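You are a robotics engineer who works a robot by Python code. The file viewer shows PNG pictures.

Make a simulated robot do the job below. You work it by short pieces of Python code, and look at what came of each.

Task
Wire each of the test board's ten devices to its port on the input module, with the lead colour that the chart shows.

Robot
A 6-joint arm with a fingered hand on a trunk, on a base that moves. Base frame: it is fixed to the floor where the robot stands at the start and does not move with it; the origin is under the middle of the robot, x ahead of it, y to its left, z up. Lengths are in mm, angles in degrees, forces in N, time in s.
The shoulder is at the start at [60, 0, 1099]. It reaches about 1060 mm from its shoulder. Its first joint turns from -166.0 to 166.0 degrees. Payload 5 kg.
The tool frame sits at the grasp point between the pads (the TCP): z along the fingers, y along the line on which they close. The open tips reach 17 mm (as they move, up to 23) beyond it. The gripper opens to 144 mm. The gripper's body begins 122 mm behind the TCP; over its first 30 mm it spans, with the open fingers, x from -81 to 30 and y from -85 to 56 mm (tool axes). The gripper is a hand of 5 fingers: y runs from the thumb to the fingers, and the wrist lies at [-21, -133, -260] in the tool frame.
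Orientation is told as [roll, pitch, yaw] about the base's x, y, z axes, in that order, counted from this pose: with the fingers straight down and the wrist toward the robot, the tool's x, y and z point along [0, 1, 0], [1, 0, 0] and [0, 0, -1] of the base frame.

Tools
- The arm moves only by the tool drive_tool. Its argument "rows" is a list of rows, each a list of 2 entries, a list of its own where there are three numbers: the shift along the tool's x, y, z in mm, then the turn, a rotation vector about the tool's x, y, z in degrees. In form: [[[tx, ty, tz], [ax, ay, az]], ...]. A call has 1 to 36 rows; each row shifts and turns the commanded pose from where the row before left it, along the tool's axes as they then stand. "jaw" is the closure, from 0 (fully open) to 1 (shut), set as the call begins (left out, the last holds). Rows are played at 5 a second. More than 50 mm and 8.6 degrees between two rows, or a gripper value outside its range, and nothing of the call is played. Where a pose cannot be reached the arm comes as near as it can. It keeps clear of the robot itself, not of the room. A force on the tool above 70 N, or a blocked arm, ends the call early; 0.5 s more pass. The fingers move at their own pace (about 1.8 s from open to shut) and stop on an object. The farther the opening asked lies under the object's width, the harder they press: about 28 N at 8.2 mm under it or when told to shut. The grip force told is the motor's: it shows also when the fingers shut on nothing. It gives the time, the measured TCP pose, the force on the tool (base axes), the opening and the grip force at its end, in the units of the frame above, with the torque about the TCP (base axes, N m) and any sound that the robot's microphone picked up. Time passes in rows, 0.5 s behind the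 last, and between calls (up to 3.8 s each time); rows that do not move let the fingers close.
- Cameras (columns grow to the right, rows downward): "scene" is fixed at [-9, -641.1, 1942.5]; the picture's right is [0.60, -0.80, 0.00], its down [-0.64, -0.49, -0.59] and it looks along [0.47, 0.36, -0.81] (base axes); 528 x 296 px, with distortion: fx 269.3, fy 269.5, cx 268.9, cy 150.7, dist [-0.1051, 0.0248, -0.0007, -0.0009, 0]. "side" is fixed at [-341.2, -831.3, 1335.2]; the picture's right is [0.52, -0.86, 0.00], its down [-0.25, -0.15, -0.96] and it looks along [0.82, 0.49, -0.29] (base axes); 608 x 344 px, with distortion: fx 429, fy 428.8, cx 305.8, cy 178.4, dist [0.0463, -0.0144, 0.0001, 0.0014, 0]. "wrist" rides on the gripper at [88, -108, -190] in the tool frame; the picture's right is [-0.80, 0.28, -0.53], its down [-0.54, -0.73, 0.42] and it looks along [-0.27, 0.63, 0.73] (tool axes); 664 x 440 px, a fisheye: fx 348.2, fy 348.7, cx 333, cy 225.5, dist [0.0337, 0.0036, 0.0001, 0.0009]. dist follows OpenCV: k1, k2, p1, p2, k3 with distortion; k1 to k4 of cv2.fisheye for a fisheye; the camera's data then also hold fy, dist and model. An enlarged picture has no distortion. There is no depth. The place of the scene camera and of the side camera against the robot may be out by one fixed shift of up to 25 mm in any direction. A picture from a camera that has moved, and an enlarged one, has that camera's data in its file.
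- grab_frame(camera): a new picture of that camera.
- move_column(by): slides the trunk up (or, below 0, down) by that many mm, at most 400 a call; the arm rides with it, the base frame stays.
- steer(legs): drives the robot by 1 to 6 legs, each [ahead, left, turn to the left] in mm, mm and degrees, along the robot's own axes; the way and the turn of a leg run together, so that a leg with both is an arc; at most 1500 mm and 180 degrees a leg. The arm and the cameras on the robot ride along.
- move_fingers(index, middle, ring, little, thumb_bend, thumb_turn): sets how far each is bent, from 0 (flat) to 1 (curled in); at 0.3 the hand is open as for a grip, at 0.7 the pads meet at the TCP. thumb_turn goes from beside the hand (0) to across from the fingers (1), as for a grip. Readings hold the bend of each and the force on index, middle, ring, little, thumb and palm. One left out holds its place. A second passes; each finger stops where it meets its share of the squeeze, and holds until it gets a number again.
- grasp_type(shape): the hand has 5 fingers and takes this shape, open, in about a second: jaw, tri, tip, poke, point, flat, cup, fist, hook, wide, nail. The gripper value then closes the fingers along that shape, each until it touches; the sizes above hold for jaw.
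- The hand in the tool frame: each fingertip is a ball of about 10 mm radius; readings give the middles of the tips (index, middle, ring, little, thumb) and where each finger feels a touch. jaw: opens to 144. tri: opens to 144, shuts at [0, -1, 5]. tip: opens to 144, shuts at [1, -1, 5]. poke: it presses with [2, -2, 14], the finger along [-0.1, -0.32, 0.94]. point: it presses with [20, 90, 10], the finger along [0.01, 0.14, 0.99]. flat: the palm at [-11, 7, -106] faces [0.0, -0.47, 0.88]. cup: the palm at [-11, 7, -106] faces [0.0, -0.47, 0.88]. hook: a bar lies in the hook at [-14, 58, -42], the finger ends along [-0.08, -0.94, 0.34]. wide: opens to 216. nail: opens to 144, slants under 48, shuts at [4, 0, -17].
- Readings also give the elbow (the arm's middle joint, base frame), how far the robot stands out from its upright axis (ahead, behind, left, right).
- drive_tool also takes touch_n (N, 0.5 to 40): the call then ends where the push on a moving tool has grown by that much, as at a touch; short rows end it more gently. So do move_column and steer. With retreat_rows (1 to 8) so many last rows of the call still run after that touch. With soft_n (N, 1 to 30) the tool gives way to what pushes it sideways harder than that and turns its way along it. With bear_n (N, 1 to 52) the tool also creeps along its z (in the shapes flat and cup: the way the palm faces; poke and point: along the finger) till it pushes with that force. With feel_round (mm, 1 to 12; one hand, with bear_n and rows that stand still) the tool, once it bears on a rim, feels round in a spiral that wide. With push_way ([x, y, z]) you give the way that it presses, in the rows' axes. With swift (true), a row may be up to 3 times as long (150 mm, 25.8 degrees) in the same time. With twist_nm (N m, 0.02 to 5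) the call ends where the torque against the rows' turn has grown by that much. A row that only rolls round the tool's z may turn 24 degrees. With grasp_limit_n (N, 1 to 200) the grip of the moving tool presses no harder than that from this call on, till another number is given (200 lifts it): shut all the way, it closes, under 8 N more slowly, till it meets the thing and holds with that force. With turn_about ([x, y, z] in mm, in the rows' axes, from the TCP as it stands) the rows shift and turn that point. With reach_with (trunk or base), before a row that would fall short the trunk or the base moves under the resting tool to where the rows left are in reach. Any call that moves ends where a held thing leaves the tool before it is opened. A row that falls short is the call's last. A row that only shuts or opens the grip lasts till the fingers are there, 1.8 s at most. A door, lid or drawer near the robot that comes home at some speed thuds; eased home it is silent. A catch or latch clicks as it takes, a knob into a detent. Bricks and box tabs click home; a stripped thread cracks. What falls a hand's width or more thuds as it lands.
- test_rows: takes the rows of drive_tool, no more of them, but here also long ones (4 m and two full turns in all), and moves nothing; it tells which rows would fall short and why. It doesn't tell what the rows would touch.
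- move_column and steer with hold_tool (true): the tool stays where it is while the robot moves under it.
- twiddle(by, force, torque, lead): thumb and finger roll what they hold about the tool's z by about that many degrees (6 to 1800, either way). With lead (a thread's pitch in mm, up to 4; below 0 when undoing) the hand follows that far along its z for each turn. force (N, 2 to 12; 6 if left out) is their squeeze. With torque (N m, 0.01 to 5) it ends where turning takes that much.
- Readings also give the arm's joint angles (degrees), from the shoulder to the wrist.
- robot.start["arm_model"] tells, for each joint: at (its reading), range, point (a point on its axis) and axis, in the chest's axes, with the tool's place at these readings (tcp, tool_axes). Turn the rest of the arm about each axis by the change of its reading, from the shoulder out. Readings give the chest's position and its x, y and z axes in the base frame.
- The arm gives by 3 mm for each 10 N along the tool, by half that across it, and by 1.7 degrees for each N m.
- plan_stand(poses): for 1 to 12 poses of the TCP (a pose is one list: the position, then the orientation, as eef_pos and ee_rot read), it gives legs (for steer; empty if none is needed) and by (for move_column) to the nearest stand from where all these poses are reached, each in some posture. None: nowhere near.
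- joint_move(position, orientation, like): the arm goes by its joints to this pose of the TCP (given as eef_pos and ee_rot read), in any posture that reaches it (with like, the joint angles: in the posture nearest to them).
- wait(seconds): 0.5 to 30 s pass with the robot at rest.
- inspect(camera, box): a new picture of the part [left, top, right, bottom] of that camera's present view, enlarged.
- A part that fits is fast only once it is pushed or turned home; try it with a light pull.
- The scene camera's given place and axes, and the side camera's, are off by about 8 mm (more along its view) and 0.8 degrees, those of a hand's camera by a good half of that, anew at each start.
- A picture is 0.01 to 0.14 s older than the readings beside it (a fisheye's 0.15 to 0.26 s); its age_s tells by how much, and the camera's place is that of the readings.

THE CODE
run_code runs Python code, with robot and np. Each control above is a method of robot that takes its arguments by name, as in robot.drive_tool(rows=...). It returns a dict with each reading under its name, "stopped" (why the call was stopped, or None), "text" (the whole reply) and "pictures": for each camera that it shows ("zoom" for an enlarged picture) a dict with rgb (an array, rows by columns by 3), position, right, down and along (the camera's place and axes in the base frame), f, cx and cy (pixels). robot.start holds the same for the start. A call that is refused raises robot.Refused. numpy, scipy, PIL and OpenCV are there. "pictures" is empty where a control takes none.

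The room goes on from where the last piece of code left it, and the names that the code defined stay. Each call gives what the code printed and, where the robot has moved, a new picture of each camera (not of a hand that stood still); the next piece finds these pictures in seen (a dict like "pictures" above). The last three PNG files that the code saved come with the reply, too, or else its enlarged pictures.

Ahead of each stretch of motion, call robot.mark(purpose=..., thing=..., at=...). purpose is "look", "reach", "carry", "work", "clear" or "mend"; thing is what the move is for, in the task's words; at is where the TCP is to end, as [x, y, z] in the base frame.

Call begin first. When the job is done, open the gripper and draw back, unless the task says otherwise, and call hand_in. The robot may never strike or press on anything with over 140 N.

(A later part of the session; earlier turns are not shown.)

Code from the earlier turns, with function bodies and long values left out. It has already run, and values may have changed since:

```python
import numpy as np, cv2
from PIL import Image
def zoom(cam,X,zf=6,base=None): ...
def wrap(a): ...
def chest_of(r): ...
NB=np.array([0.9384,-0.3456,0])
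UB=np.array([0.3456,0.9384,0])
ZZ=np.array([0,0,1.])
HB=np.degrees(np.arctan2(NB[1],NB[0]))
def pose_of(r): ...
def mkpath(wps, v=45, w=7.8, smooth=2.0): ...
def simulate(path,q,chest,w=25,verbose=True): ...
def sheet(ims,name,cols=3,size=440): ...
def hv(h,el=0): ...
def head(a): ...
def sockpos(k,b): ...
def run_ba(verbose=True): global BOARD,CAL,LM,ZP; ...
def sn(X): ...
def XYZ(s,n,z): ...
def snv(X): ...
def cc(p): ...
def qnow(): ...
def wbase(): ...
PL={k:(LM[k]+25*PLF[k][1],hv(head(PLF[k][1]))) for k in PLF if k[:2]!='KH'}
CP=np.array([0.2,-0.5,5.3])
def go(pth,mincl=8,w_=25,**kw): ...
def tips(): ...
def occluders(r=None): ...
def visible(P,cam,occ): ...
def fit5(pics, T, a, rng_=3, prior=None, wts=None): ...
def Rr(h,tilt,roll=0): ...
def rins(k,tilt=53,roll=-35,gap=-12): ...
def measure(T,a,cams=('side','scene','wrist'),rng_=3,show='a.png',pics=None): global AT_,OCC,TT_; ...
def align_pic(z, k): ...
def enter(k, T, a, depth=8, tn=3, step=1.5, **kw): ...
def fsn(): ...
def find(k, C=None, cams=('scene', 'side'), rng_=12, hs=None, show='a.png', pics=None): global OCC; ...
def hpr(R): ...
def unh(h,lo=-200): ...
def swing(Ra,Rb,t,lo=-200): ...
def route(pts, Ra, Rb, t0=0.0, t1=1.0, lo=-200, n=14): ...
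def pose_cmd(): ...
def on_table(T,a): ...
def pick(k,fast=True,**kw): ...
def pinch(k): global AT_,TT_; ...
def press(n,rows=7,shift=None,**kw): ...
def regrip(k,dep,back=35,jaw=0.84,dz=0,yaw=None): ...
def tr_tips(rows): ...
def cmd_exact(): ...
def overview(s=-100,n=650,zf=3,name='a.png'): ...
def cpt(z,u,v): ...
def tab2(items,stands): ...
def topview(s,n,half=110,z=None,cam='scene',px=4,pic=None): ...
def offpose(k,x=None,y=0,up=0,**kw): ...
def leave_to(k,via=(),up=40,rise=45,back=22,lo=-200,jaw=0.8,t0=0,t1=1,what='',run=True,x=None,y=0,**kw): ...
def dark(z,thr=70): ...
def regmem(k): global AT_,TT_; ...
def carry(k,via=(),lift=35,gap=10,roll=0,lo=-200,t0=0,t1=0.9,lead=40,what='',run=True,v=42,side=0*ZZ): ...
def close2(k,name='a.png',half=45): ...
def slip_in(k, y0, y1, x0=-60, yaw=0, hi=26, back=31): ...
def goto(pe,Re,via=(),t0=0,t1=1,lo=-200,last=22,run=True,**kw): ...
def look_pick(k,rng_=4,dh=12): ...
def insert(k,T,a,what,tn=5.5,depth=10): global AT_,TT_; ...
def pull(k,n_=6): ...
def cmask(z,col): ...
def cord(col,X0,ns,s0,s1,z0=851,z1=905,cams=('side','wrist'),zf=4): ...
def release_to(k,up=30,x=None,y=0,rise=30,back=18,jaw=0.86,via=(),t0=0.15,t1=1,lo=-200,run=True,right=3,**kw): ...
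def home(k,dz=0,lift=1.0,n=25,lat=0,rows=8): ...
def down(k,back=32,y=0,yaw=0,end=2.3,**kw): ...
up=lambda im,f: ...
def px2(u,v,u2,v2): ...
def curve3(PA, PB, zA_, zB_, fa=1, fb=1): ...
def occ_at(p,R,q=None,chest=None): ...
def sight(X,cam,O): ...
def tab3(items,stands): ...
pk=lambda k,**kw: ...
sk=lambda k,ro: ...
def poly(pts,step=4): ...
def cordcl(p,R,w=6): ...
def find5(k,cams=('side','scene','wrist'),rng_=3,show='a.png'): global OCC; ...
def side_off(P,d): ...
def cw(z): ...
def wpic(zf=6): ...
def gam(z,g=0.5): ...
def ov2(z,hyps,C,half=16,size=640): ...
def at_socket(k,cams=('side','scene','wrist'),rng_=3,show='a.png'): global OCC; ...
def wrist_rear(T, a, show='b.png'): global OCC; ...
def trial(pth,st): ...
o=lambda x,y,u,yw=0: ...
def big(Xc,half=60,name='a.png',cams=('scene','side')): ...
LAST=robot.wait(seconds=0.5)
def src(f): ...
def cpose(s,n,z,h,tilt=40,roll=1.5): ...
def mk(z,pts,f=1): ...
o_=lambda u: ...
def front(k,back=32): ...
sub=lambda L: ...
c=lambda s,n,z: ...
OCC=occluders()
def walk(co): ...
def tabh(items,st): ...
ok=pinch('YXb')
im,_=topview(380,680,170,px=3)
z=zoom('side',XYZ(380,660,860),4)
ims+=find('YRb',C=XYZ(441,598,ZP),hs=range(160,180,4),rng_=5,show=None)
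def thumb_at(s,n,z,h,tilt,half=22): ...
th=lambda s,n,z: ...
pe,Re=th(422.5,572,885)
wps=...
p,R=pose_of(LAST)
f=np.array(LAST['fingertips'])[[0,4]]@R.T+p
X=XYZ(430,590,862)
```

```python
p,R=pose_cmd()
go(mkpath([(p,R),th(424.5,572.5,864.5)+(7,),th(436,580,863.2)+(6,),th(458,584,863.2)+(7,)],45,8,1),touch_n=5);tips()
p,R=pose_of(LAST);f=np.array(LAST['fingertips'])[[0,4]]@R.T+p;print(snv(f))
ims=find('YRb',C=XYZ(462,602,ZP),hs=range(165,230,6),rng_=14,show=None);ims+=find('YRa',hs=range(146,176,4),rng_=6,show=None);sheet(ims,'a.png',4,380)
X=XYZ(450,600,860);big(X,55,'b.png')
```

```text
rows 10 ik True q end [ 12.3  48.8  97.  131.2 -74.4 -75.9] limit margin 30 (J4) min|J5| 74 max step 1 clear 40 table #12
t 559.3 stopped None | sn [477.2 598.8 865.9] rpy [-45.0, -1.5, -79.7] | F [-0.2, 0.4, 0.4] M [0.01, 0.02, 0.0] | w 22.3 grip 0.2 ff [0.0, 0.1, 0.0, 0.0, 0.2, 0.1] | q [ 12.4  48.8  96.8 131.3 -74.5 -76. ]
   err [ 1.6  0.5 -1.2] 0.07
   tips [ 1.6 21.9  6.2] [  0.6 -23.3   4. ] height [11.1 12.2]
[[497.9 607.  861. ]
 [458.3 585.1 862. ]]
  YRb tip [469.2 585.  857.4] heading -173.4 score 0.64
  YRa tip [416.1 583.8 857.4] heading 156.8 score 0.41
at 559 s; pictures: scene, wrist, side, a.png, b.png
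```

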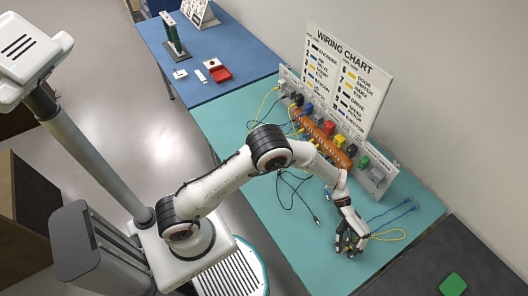

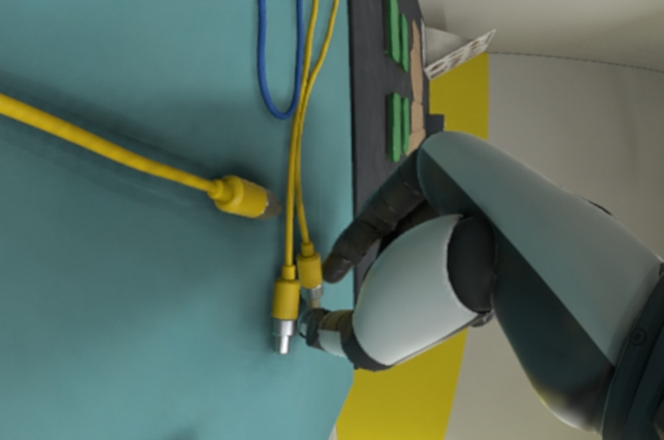

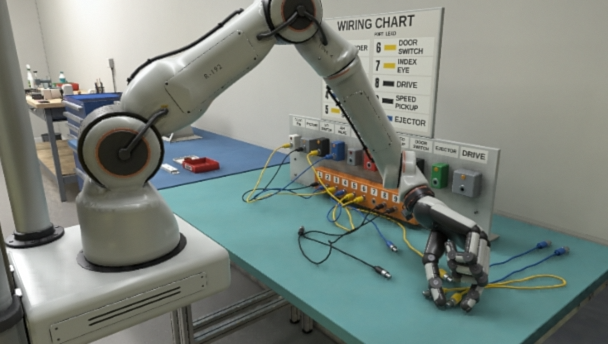

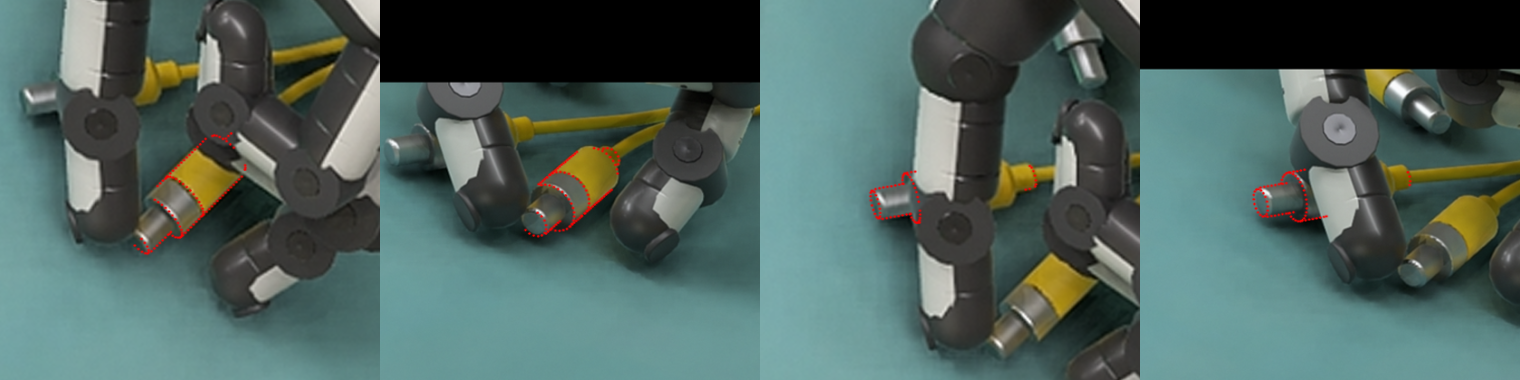

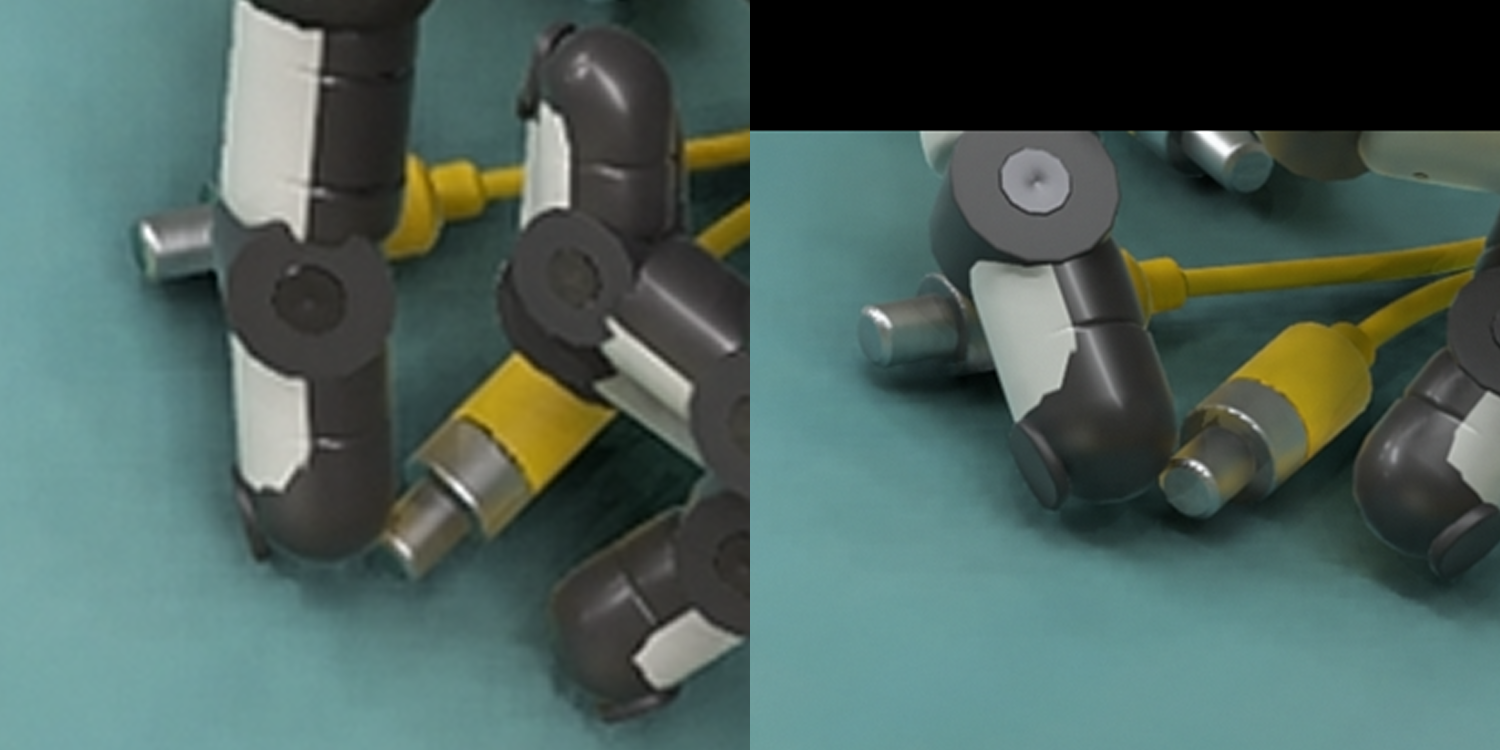

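```python
p,R=pose_cmd()
go(mkpath([(p,R),offpose('YRb',-14,-5,3.4,yaw=20,tilt=47)+(6,),offpose('YRb',-32,-3,2.8,yaw=14,tilt=52)+(6,)],45,8,1),touch_n=5);tips()
look_pick('YRb',rng_=6,dh=16)
```

```text
rows 6 ik True q end [ 10.8  60.3  77.7 147.4 -93.3 -77.1] limit margin 17 (J4) min|J5| 74 max step 4 clear 23 devices #24
t 561.0 stopped None | sn [465.1 621.5 866.1] rpy [-51.7, -1.3, -89.3] | F [-1.1, 0.9, 1.0] M [0.0, -0.01, -0.04] | w 22.3 grip 0.0 ff [0.0, 0.0, 0.0, 0.0, 0.1, 0.0] | q [ 10.9  60.1  77.7 147.6 -93.2 -77.4]
   err [-2.4  0.5  0.7] 0.37
   tips [ 1.6 21.9  6.2] [  0.6 -23.3   4. ] height [11.6 12.8]
  YRb tip [458.3 579.8 857.4] heading 170.2 score 0.55
   pinch centre: 38.6 behind the tip, -1.2 right of the axis, yaw 30.2
at 561 s; pictures: scene, wrist, side, a.png
```

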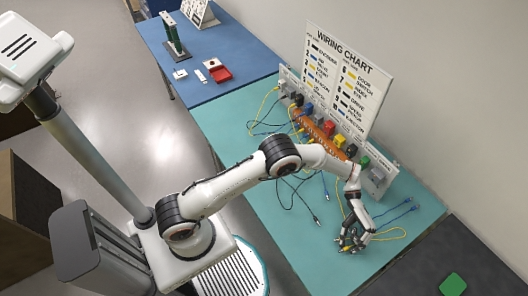

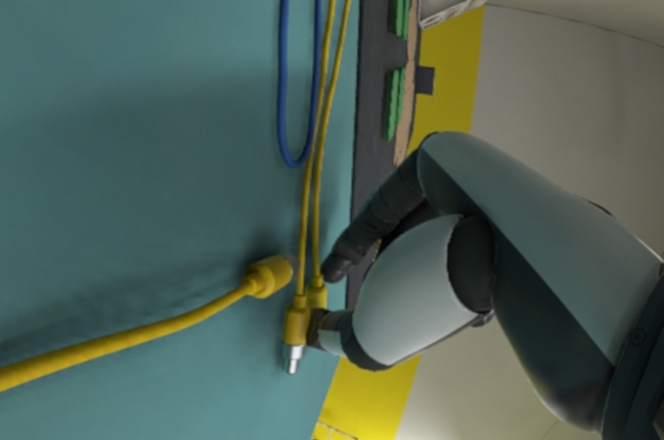

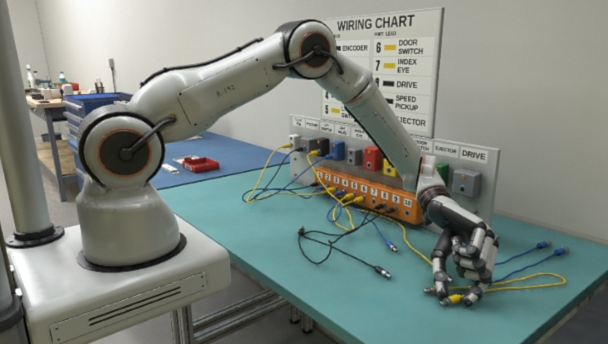

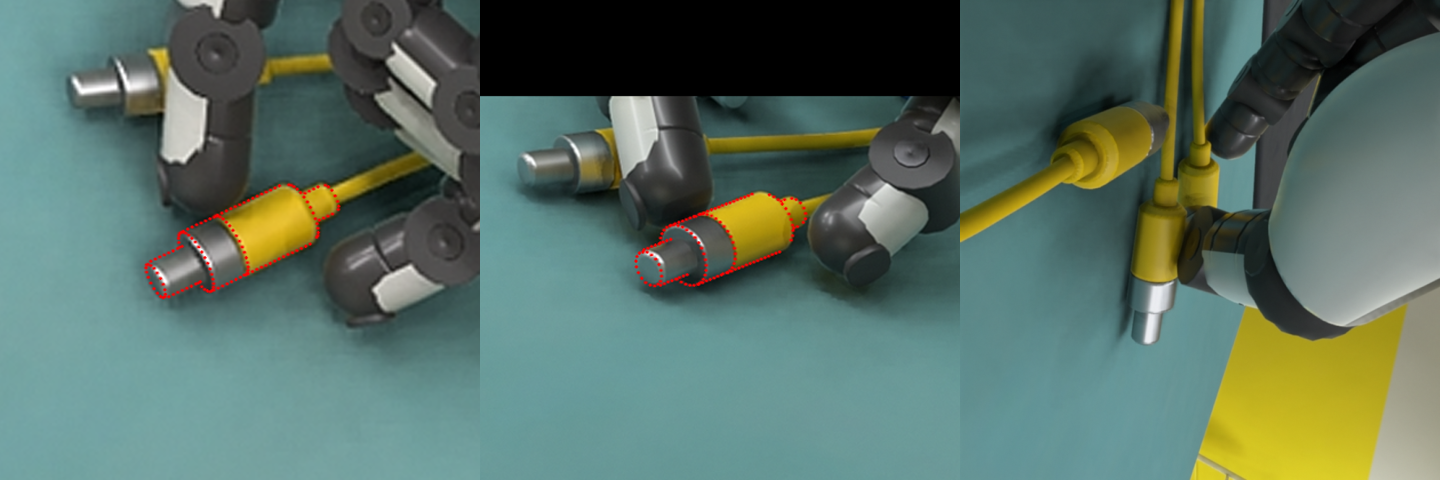

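```python
p,R=pose_cmd()
go(mkpath([(p,R),offpose('YRb',-31,0,2.6,yaw=25,tilt=52)+(4,)],45,8,1),touch_n=4)
ok=pinch('YRb');print(ok)
PL['YRb']=(PL['YRb'][0],hv(HB-178))
look_pick('YRb',rng_=6,dh=16);regmem('YRb')
```

```text
rows 3 ik True q end [ 11.3  61.9  74.3 152.9 -98.1 -74.8] limit margin 11 (J4) min|J5| 93 max step 3 clear 12 devices #24
t 562.2 stopped None | sn [464.3 615.  865.1] rpy [-52.2, -1.6, -94.5] | F [0.7, 0.0, -0.8] M [-0.03, 0.0, 0.0] | w 22.3 grip 0.0 ff [0.0, 0.0, 0.1, 0.0, 0.4, 0.0] | q [ 11.5  62.2  73.9 152.8 -98.4 -75. ]
   err [ 1.3  0.6 -0.1] 0.23
   touch [None, None, None, None, [10.0, -34.9, -9.8]]
t 564.4 stopped None | sn [463.8 614.7 865.4] rpy [-52.7, -1.7, -94.5] | F [-0.7, -0.6, 7.7] M [-0.04, 0.05, -0.04] | w 11.1 grip 5.1 ff [6.7, 0.0, 0.1, 0.0, 5.3, 0.1] | q [ 11.5  62.6  73.5 152.9 -98.8 -75. ]
   touch [[4.3, 9.9, 7.6], None, None, None, [-0.3, -10.9, 10.0]]
   tips [ 1.2 15.   5.5] [ -1.4 -17.1   4.3] height [11.7 13.5]
   touch-tip [ 3.1 -5.1  2.1] [1.1 6.2 5.7] tips apart 32.2
True
  YRb tip [461.9 578.5 857.4] heading 176.6 score 0.51
   pinch centre: 32.3 behind the tip, -0.7 right of the axis, yaw 18.6
   in hand [-14.8 -11.6  32.1] [-0.6 -0.3  0.7]
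at 564 s; pictures: scene, wrist, side, a.png
```

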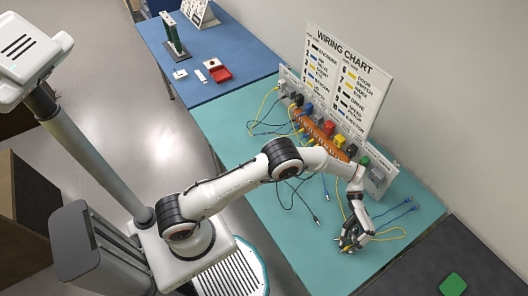

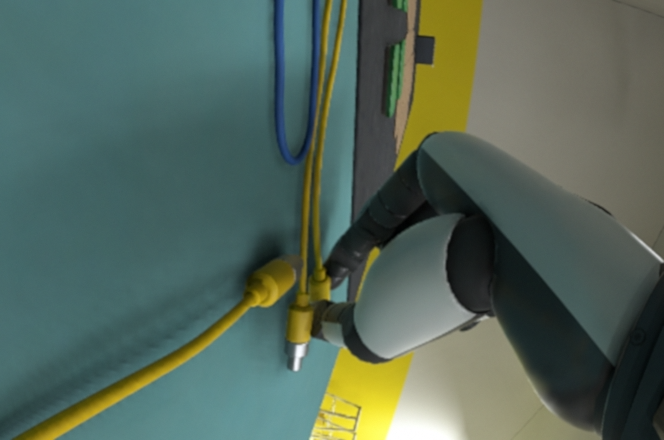

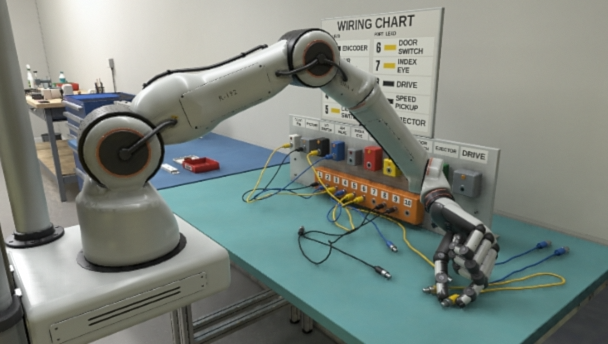

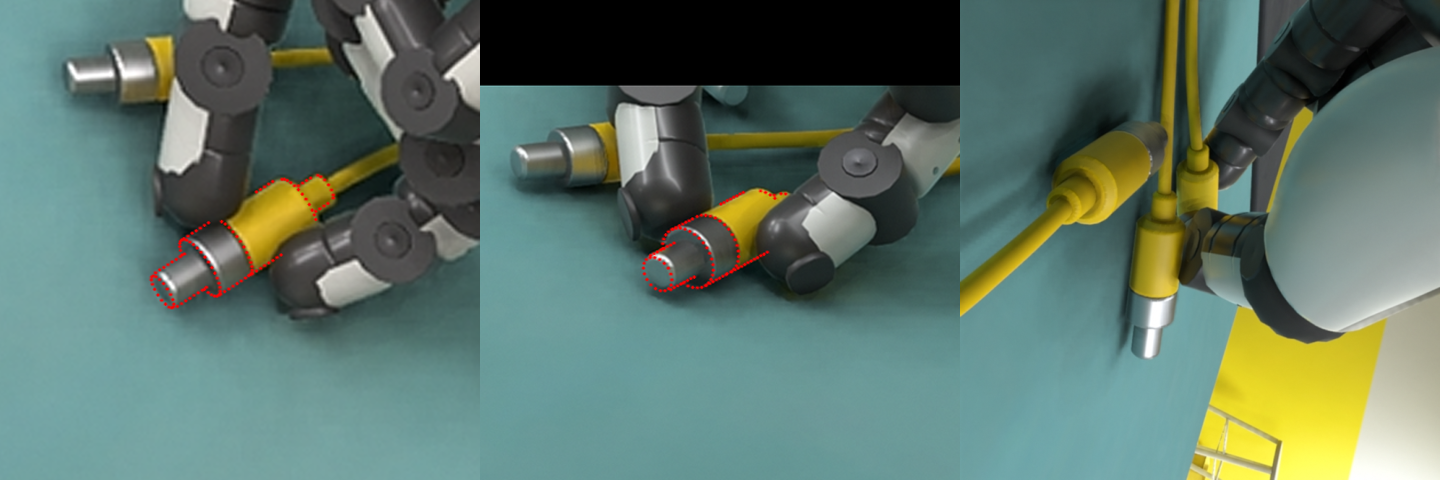

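```python
p,R=pose_of(LAST);f=np.array(LAST['fingertips']);mid=(f[0]+f[4])/2
ah=hv(HB+hpr(R)[0]-3);AT_=R.T@ah;TT_=mid+32*AT_+R.T@(-3.5*ZZ);print(TT_,AT_)
kw=dict(via=[XYZ(420,600,985),XYZ(250,640,1010),XYZ(90,705,955)],lift=40,side=-8*NB,roll=6,gap=13,lead=35,t0=0.0,t1=0.82,v=40,lo=-200)
pth=carry('P7',run=False,**kw);print(len(pth))
for P_,R_ in pth: print(snv(P_+R_@TT_).round(),np.round(hpr(R_)),end='; ')
```

```text
[-16.7  -2.8  32.4] [-0.6 -0.1  0.8]
rows 31 ik True q end [  8.3  41.1 114.4 -52.5 -63.4 -18.3] limit margin -3 (J3) min|J5| 46 max step 15 clear 10 devices #24
32
[[470. 580. 855.]] [-165.   53.    2.]; [[470. 580. 857.]] [-165.   53.    2.]; [[470. 579. 864.]] [-165.   53.    2.]; [[470. 576. 879.]] [-165.   53.    2.]; [[469. 573. 896.]] [-163.   53.    2.]; [[466. 571. 914.]] [-156.   53.    2.]; [[461. 572. 931.]] [-149.   53.    2.]; [[456. 573. 948.]] [-141.   53.    2.]; [[451. 575. 965.]] [-134.   53.    2.]; [[441. 579. 977.]] [-126.   53.    3.]; [[427. 586. 982.]] [-118.   53.    3.]; [[410. 595. 985.]] [-110.   53.    3.]; [[393. 604. 988.]] [-103.   53.    3.]; [[375. 613. 990.]] [-95.  53.   3.]; [[357. 622. 993.]] [-88.  53.   4.]; [[337. 632. 996.]] [-80.  53.   4.]; [[318. 641. 999.]] [-72.  53.   4.]; [[ 297.  650. 1001.]] [-64.  53.   4.]; [[ 277.  660. 1001.]] [-57.  53.   4.]; [[257. 671. 996.]] [-49.  53.   5.]; [[237. 681. 990.]] [-42.  53.   5.]; [[215. 692. 984.]] [-34.  53.   5.]; [[195. 701. 978.]] [-26.  53.   5.]; [[172. 710. 972.]] [-18.  53.   5.]; [[150. 719. 966.]] [-11.  53.   6.]; [[123. 729. 958.]] [-3. 53.  6.]; [[ 96. 743. 946.]] [ 2. 53.  6.]; [[ 75. 763. 924.]] [ 3. 53.  6.]; [[ 64. 783. 906.]] [ 3. 53.  6.]; [[ 60. 802. 898.]] [ 3. 53.  6.]; [[ 60. 814. 896.]] [ 3. 53.  6.]; [[ 60. 819. 895.]] [ 3. 53.  6.];
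at 564 s; pictures: none, as the robot has not moved
```

```python
kw=dict(via=[XYZ(435,625,980),XYZ(300,705,995),XYZ(95,722,955)],lift=40,side=-8*NB,roll=6,gap=13,lead=35,t0=0.0,t1=0.82,v=40,lo=-200)
pth=carry('P7',run=False,**kw)
inf=simulate(pth,qnow(),chest_of(LAST),12,verbose=False)
if inf['margin'].min()>4:
    carry('P7',what='yellow lead (index eye) plug to port 7',**kw);print(fsn())
    T,a=at_socket('P7',rng_=6)
    zA,zB=overview(220,690,2.6,'b.png')
```

```text
rows 31 ik True q end [  8.3  41.1 114.4 -52.5 -63.4 -18.3] limit margin 7 (J3) min|J5| 45 max step 14 clear 10 devices #24
rows 31 ik True q end [  8.3  41.1 114.4 -52.5 -63.4 -18.3] limit margin 7 (J3) min|J5| 45 max step 14 clear 10 devices #24
t 570.9 stopped None | sn [ 59.4 779.4 904.6] rpy [-52.9, -6.1, 73.4] | F [-0.4, 0.1, -0.6] M [-0.01, -0.03, 0.0] | w 10.4 grip 13.5 ff [11.1, 0.0, 0.0, 0.0, 11.1, 0.1] | q [  8.7  40.6 114.9 -52.7 -64.  -18. ]
   err [-0.3 -3.1  3.3] 0.19
   touch [[3.3, 6.8, 4.2], None, None, None, [1.0, -7.8, 6.4]]
   touch-tip [ 1.3 -5.  -0.5] [-0.5  9.   1.7] tips apart 28.6
[ 0.  -0.4 -0.6]
   sockets side [('P7', [-0.0, -0.2], 0.95)]
   sockets scene [('P7', [0.3, 0.8], 0.8), ('D6', [-0.5, -0.8], 0.79), ('D7', [-0.1, -0.3], 0.81)]
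   in hand: tip [-11.5   2.2  30.7] tilt 55.5 yaw -0.9 pinch 28.9 behind tip, axis off pinch [3.1 5.1 2.2] [0.49, 0.3, 0.68] [7, 15, 79]
   tip minus socket (s,n,z) [ -5.5 -20.9   0.7] axis: right -2.5 up -2.7 deg
at 572 s; pictures: scene, wrist, side, a.png, b.png
```

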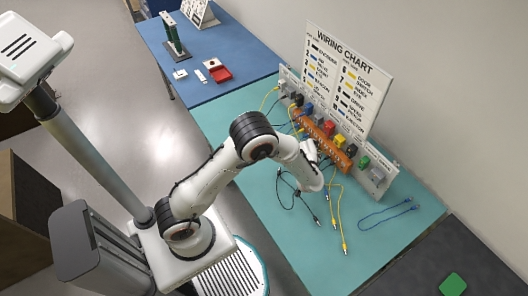

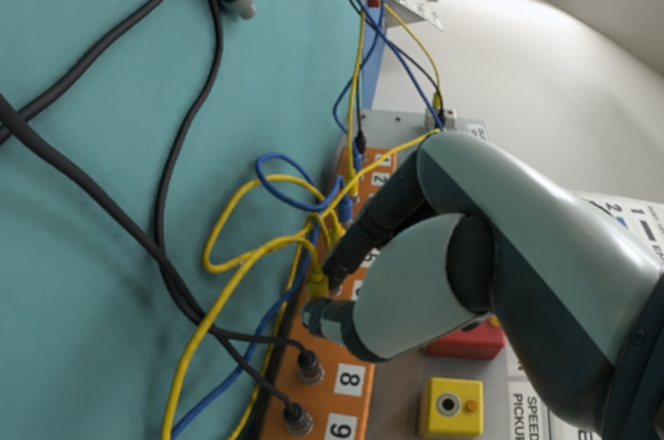

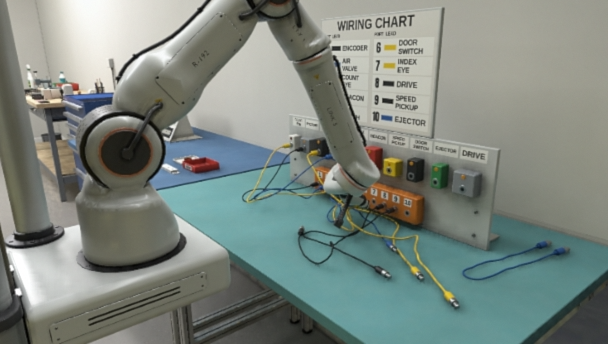

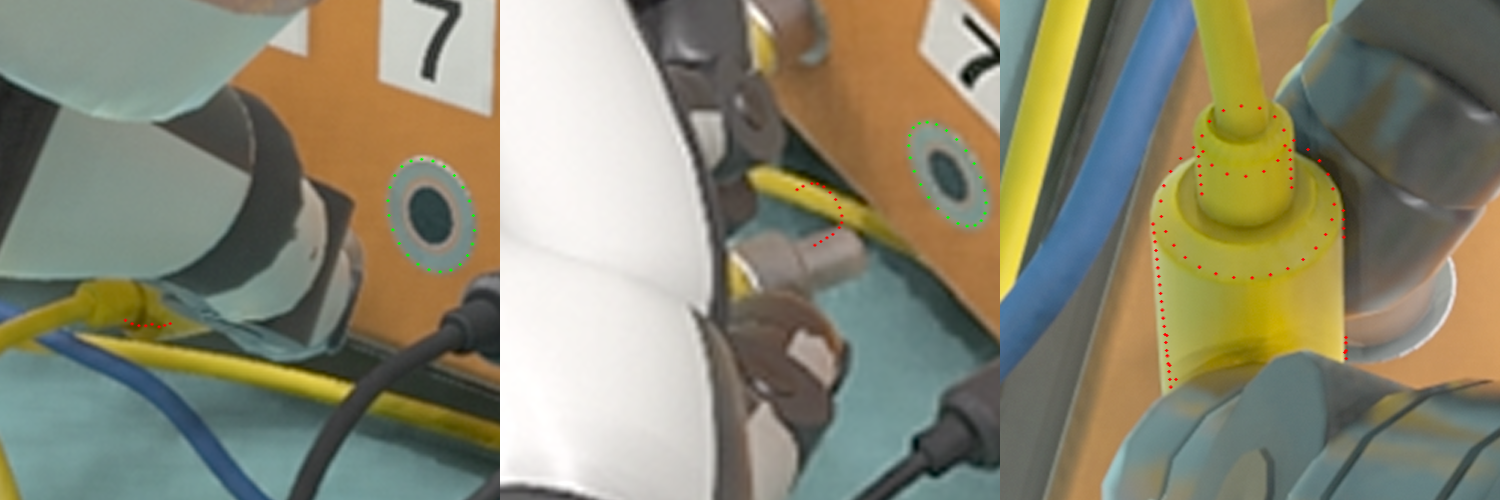

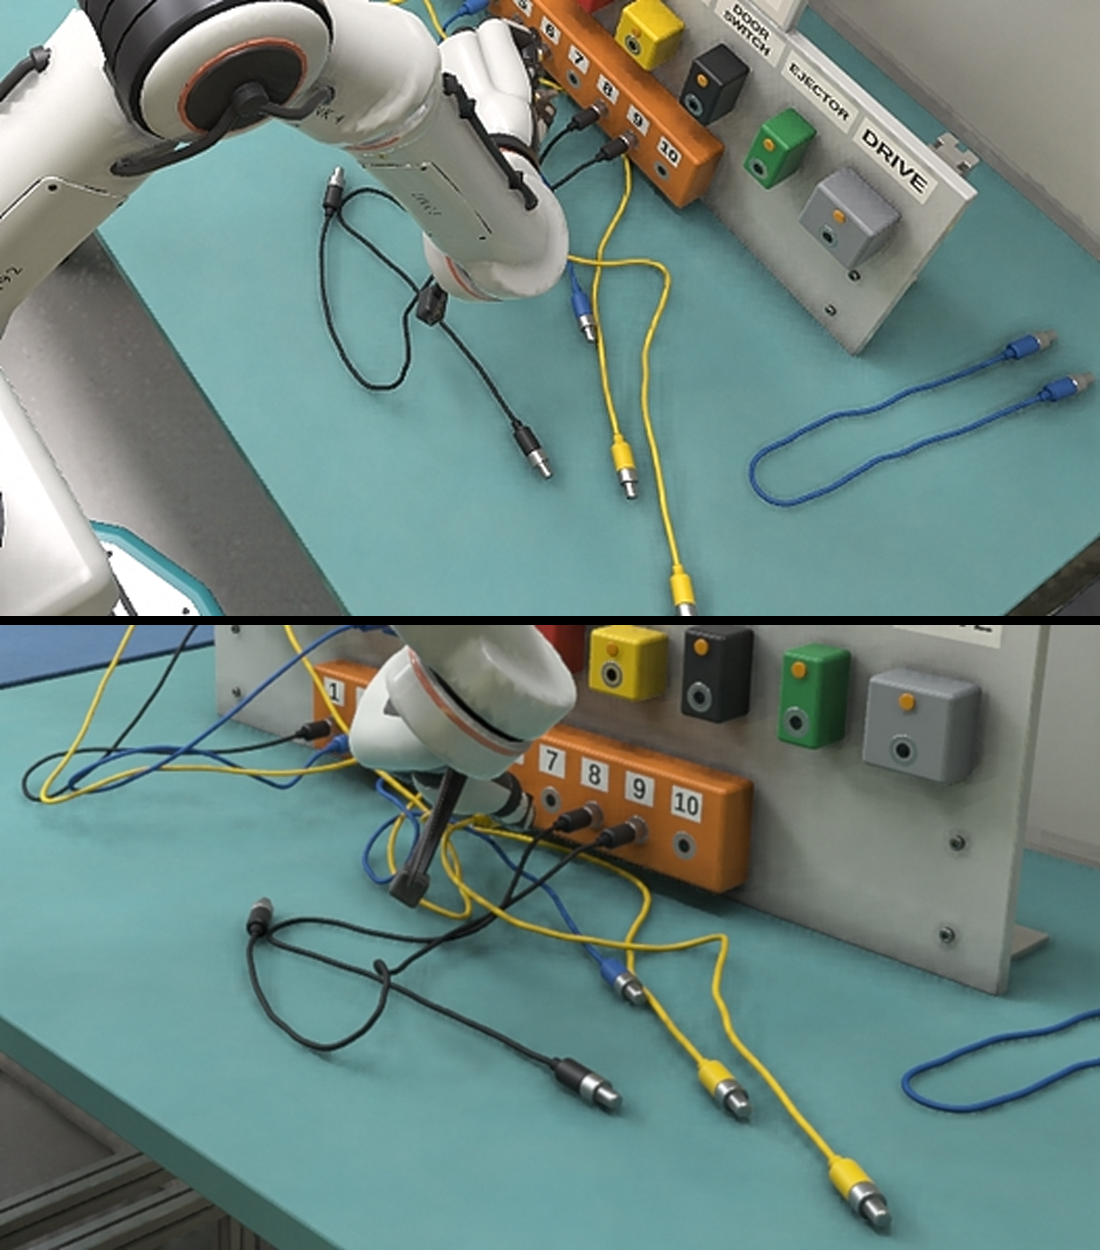

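```python
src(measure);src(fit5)
def wide_fit(k,pitches=(-20,-12,-4,4),yaws=(-14,-6,2),backs=(28,33),cams=('side','scene','wrist'),show='a.png'):
    global OCC
    p,R=pose_of(LAST);OCC=occluders();X=sockpos(k,BOARD);f=np.array(LAST['fingertips']);mid=p+R@((f[0]+f[4])/2)
    pics=[gam(wpic(),0.6) if c=='wrist' else gam(align_pic(cc(zoom(c,X-12*NB,6)),k),0.7) for c in cams];res=[]
    for pt in pitches:
        for yw in yaws:
            for bk in backs:
                a0=hv(HB+hpr(R)[0]+yw,pt);T_,a_,s_,n_=fit5(pics,mid-2.5*ZZ+bk*a0,a0,1.5);res.append((np.mean(s_),T_,a_,s_,n_))
    res.sort(key=lambda r:-r[0])
    for r in res[:5]: print(sn(r[1])-sn(X),'yaw %.1f pitch %.1f'%(wrap(head(r[2])-HB),np.degrees(np.arcsin(r[2][2]))),r[3],r[4])
    return res,pics
res,pics=wide_fit('P7')
T,a=res[0][1:3];sheet([ov2(pics[0],[(T,a)],T-25*a,40,500),ov2(pics[1],[(T,a)],T-15*a,30,500),ov2(pics[2],[(T,a)],T-36*a,22,500)],'a.png',3,500)
```

```text
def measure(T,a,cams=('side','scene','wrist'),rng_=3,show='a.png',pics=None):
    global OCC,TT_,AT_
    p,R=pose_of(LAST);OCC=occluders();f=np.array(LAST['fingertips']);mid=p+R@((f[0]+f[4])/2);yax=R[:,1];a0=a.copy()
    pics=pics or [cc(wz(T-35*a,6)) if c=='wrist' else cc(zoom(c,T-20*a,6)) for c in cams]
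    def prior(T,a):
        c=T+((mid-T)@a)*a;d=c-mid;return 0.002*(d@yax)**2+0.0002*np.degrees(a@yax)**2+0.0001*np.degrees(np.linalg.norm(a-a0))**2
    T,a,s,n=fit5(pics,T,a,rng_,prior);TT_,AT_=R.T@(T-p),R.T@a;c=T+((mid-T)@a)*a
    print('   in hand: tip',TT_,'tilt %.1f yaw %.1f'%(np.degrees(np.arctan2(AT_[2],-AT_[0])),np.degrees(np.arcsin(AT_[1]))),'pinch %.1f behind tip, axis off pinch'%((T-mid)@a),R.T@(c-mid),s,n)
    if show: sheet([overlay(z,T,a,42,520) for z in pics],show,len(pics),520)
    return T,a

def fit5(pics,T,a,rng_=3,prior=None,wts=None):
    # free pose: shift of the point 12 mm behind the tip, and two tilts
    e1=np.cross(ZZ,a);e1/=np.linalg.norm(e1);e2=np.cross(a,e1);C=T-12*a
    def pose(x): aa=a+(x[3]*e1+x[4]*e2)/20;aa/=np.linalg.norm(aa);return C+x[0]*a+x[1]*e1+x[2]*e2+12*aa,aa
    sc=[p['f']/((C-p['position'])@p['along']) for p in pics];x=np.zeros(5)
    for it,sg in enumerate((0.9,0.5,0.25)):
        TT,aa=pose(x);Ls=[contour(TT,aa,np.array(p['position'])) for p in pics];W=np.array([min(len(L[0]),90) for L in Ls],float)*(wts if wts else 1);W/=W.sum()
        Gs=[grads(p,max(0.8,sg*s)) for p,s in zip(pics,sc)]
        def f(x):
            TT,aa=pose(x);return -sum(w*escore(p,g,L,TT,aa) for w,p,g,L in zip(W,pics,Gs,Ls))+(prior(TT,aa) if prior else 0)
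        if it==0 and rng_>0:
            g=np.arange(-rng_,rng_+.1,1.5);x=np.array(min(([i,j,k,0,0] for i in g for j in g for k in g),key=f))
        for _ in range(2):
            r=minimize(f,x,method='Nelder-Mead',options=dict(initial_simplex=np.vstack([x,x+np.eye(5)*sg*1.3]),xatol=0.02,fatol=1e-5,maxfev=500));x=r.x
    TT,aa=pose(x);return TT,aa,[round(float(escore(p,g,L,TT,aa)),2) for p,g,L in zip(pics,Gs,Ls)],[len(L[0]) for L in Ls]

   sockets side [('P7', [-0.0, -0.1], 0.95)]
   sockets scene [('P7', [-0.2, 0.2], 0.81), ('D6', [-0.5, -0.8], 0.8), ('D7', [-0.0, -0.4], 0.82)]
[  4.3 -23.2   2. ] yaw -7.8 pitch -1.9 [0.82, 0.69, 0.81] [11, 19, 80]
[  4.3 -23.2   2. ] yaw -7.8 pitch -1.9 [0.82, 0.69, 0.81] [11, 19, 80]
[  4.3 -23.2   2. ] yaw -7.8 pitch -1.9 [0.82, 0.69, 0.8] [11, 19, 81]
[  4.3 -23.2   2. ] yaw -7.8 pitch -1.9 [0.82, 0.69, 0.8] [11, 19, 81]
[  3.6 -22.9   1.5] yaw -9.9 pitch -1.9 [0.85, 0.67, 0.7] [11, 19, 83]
at 572 s; pictures: a.png
```

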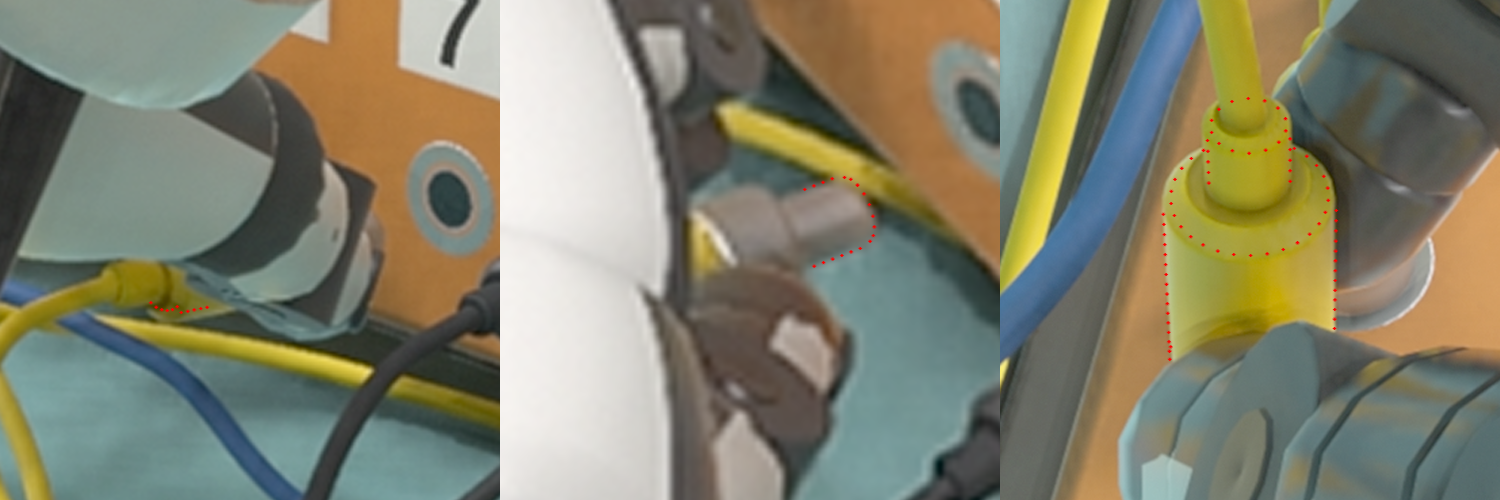

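```python
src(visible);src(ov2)
OC0=OCC;OCC=(OC0[0],OC0[1]*0.72)
T2,a2,s_,n_=fit5(pics,T,a,0);print(sn(T2)-sn(sockpos('P7',BOARD)),'yaw %.1f pitch %.1f'%(wrap(head(a2)-HB),np.degrees(np.arcsin(a2[2]))),s_,n_)
OCC=(OC0[0],OC0[1]*0.01)
sheet([ov2(pics[0],[(T2,a2)],T-30*a,32,520),ov2(pics[1],[(T2,a2)],T-15*a,25,520),ov2(pics[2],[(T2,a2)],T-36*a,22,520)],'a.png',3,520);OCC=OC0
```

```text
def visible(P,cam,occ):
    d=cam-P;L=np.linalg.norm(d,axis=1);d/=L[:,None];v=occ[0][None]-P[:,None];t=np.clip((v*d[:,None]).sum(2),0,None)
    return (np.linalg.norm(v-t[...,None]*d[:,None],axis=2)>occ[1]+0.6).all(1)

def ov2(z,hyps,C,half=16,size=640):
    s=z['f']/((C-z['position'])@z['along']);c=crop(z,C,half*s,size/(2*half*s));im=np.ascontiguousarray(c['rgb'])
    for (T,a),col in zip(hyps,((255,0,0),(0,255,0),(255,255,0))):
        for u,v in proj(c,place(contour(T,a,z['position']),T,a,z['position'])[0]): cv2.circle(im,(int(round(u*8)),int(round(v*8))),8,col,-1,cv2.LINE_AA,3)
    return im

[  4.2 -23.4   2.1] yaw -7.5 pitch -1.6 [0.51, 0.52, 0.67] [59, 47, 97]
at 572 s; pictures: a.png
```

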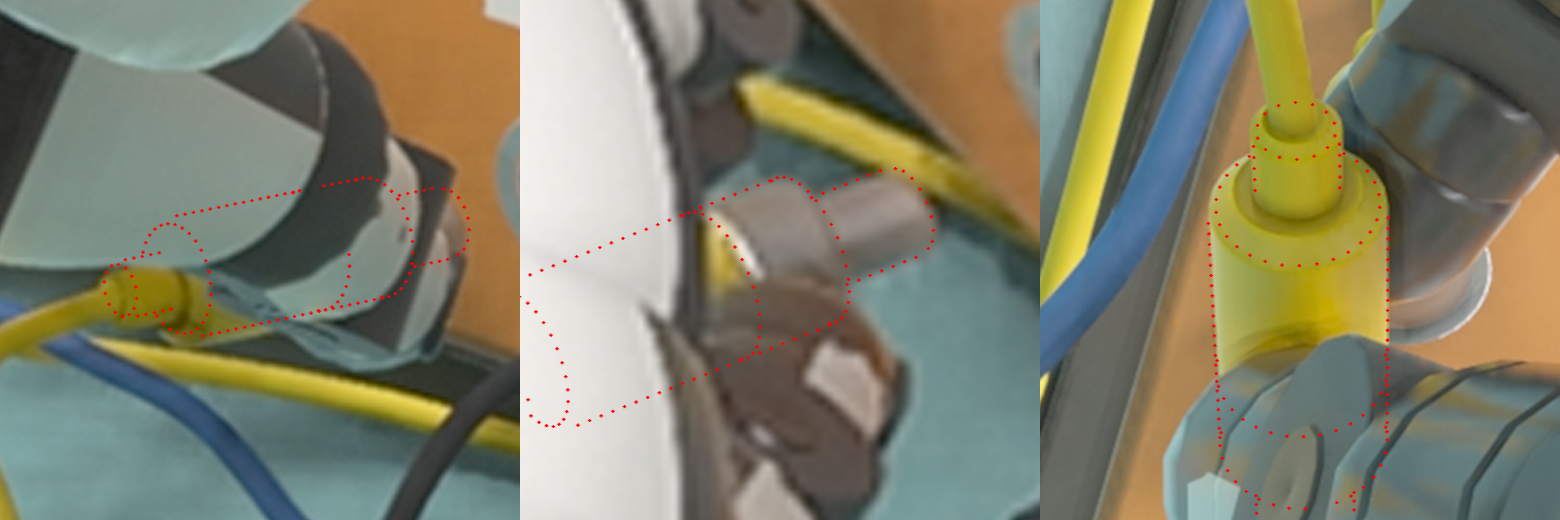

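```python
T,a=T2,a2;p,R=pose_of(LAST);TT_,AT_=R.T@(T-p),R.T@a
robot.mark(purpose='work',thing='yellow lead (index eye) plug into port 7',at=(p+(sockpos('P7',BOARD)+12*NB-T)).round().tolist())
enter('P7',T,a,depth=-2.5,tn=5)
def refit(k,shrink=0.72,rng_=1.5,cams=('side','scene','wrist')):
    global OCC,TT_,AT_
    p,R=pose_of(LAST);O=occluders();OCC=(O[0],O[1]*shrink);X=sockpos(k,BOARD)
    pics=[gam(wpic(),0.6) if c=='wrist' else gam(align_pic(cc(zoom(c,X-12*NB,6)),k),0.7) for c in cams]
    T,a,s_,n_=fit5(pics,p+R@TT_,R@AT_,rng_);print('   tip minus socket',sn(T)-sn(X),'yaw %.1f pitch %.1f'%(wrap(head(a)-HB),np.degrees(np.arcsin(a[2]))),s_,n_)
    OCC=(O[0],O[1]*0.01);sheet([ov2(z,[(T,a)],T-{'side':22,'scene':10,'wrist':36}[c]*a,{'side':36,'scene':25,'wrist':22}[c],520) for c,z in zip(cams,pics)],'a.png',len(cams),520);OCC=O
    return T,a
T,a=refit('P7')
```

```text
rows 7 ik True q end [ 10.3  45.1 106.7 -61.7 -68.1 -12.8] limit margin 32 (J3) min|J5| 64 max step 2 clear 42 devices #9
t 574.3 stopped None | sn [ 58.6 800.6 900.8] rpy [-54.8, -5.9, 81.0] | F [0.4, -0.3, 0.3] M [-0.01, 0.01, 0.0] | w 10.4 grip 14.3 ff [11.2, 0.1, 0.0, 0.1, 11.1, 0.1] | q [ 10.5  45.3 106.5 -61.4 -68.4 -13.2]
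   err [-0.3  0.9 -0.9] 0.31
   touch [[3.4, 6.3, 4.7], None, None, None, [2.2, -7.1, 6.8]]
   tip by the readings [-0.3 -1.6 -0.7]
   touch-tip [ 1.4 -5.5  0. ] [0.7 9.7 2.1] tips apart 28.6
   sockets side []
   sockets scene [('P7', [-0.0, -0.5], 0.66), ('D6', [-0.5, -0.8], 0.79), ('D7', [0.3, 0.1], 0.78)]
   tip minus socket [ -9.4 -12.3  -3.1] yaw 16.6 pitch -3.8 [0.21, 0.0, 0.6] [70, 3, 129]
at 574 s; pictures: scene, wrist, side, a.png
```

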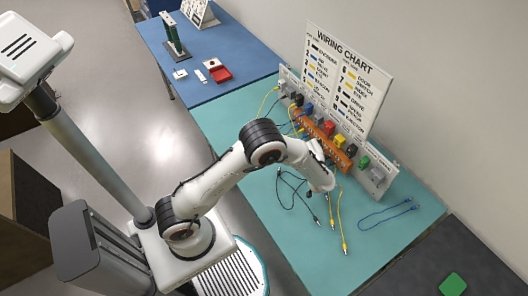

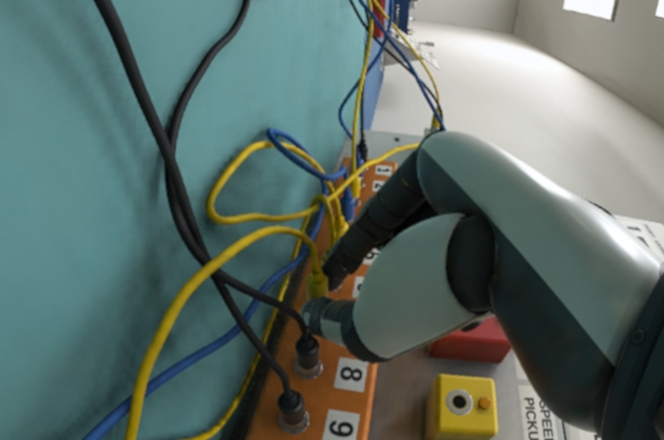

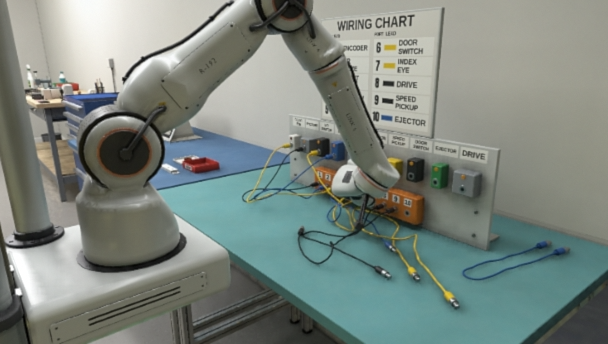

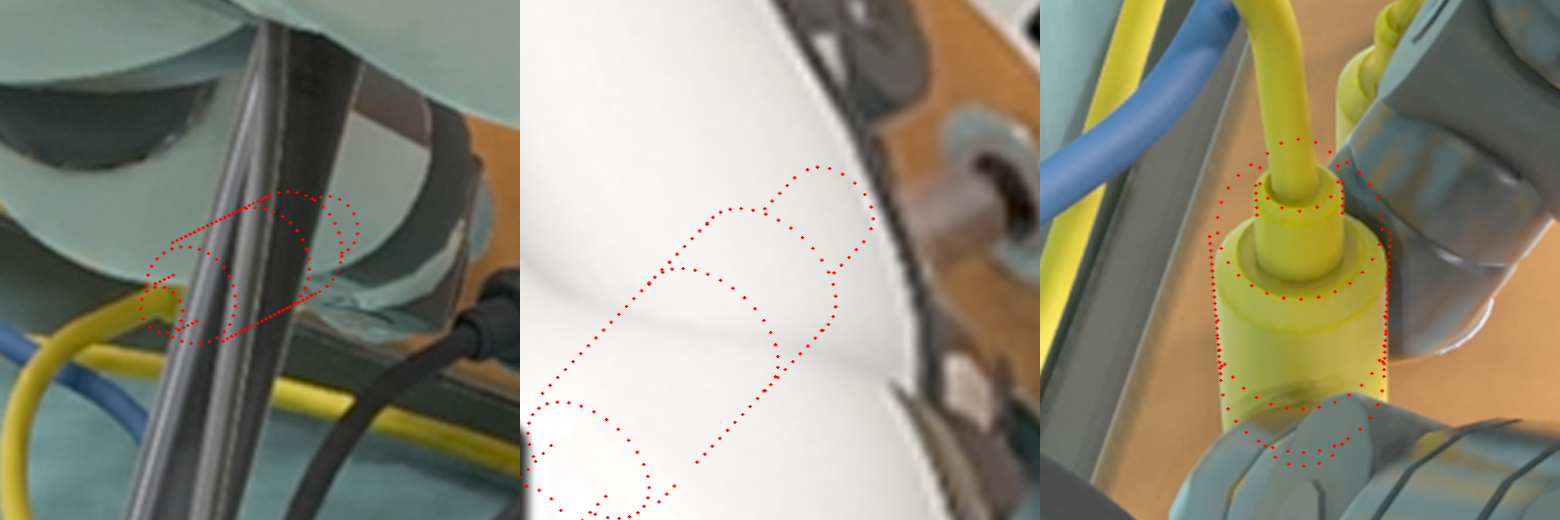

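```python
p,R=pose_of(LAST);T,a=p+R@TT_,R@AT_;X=sockpos('P7',BOARD);O=occluders();OCC=(O[0],O[1]*0.01)
z=gam(align_pic(cc(zoom('scene',X-12*NB,6)),'P7'),0.7)
sheet([ov2(z,[(T,a)],X-4*NB,18,640),ov2(gam(wpic(),0.6),[(T,a)],T-36*a,22,640)],'a.png',2,640);OCC=O
```

```text
sockets scene [('P7', [0.0, -0.3], 0.65), ('D6', [-0.5, -0.8], 0.79), ('D7', [0.2, 0.1], 0.77)]
at 574 s; pictures: a.png
```

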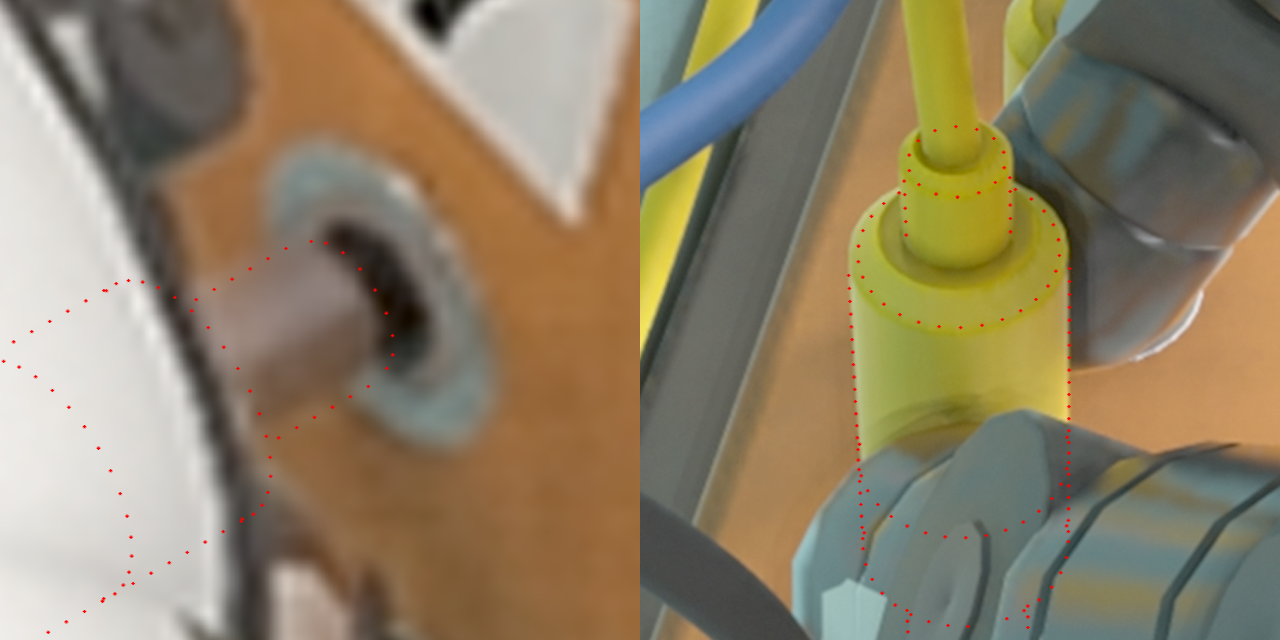

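```python
insert('P7',T+0.5*UB-0.5*NB,a,'yellow lead (index eye) plug into port 7',tn=6.5)
```

```text
rows 10 ik True q end [ 10.1  46.3 104.1 -62.5 -67.8 -11.3] limit margin 40 (J3) min|J5| 68 max step 0 clear 29 devices #9
t 576.9 stopped stopped in row 10: the force on the tool changed by as much as was asked; the commanded pose now lies on the row's line, as far along as the tool got | sn [ 61.3 807.6 903.4] rpy [-54.7, -5.9, 80.9] | F [-1.6, 0.0, 1.1] M [-0.03, -0.01, -0.04] | w 10.5 grip 13.8 ff [11.3, 0.0, 0.1, 0.0, 12.4, 0.0] | q [ 10.5  45.7 105.2 -62.1 -68.1 -11.9]
   err [ 1.8 -5.   1.7] 0.25
   touch [[3.2, 7.2, 4.7], None, None, None, [1.7, -7.1, 6.8]]
   tip by the readings [1.9 4.9 1.8]
   touch-tip [ 1.2 -4.6  0. ] [1.  6.9 2.8] tips apart 25.8
   F [ 0.5 -1.5  1.1]
at 577 s; pictures: scene, wrist, side, a.png
```

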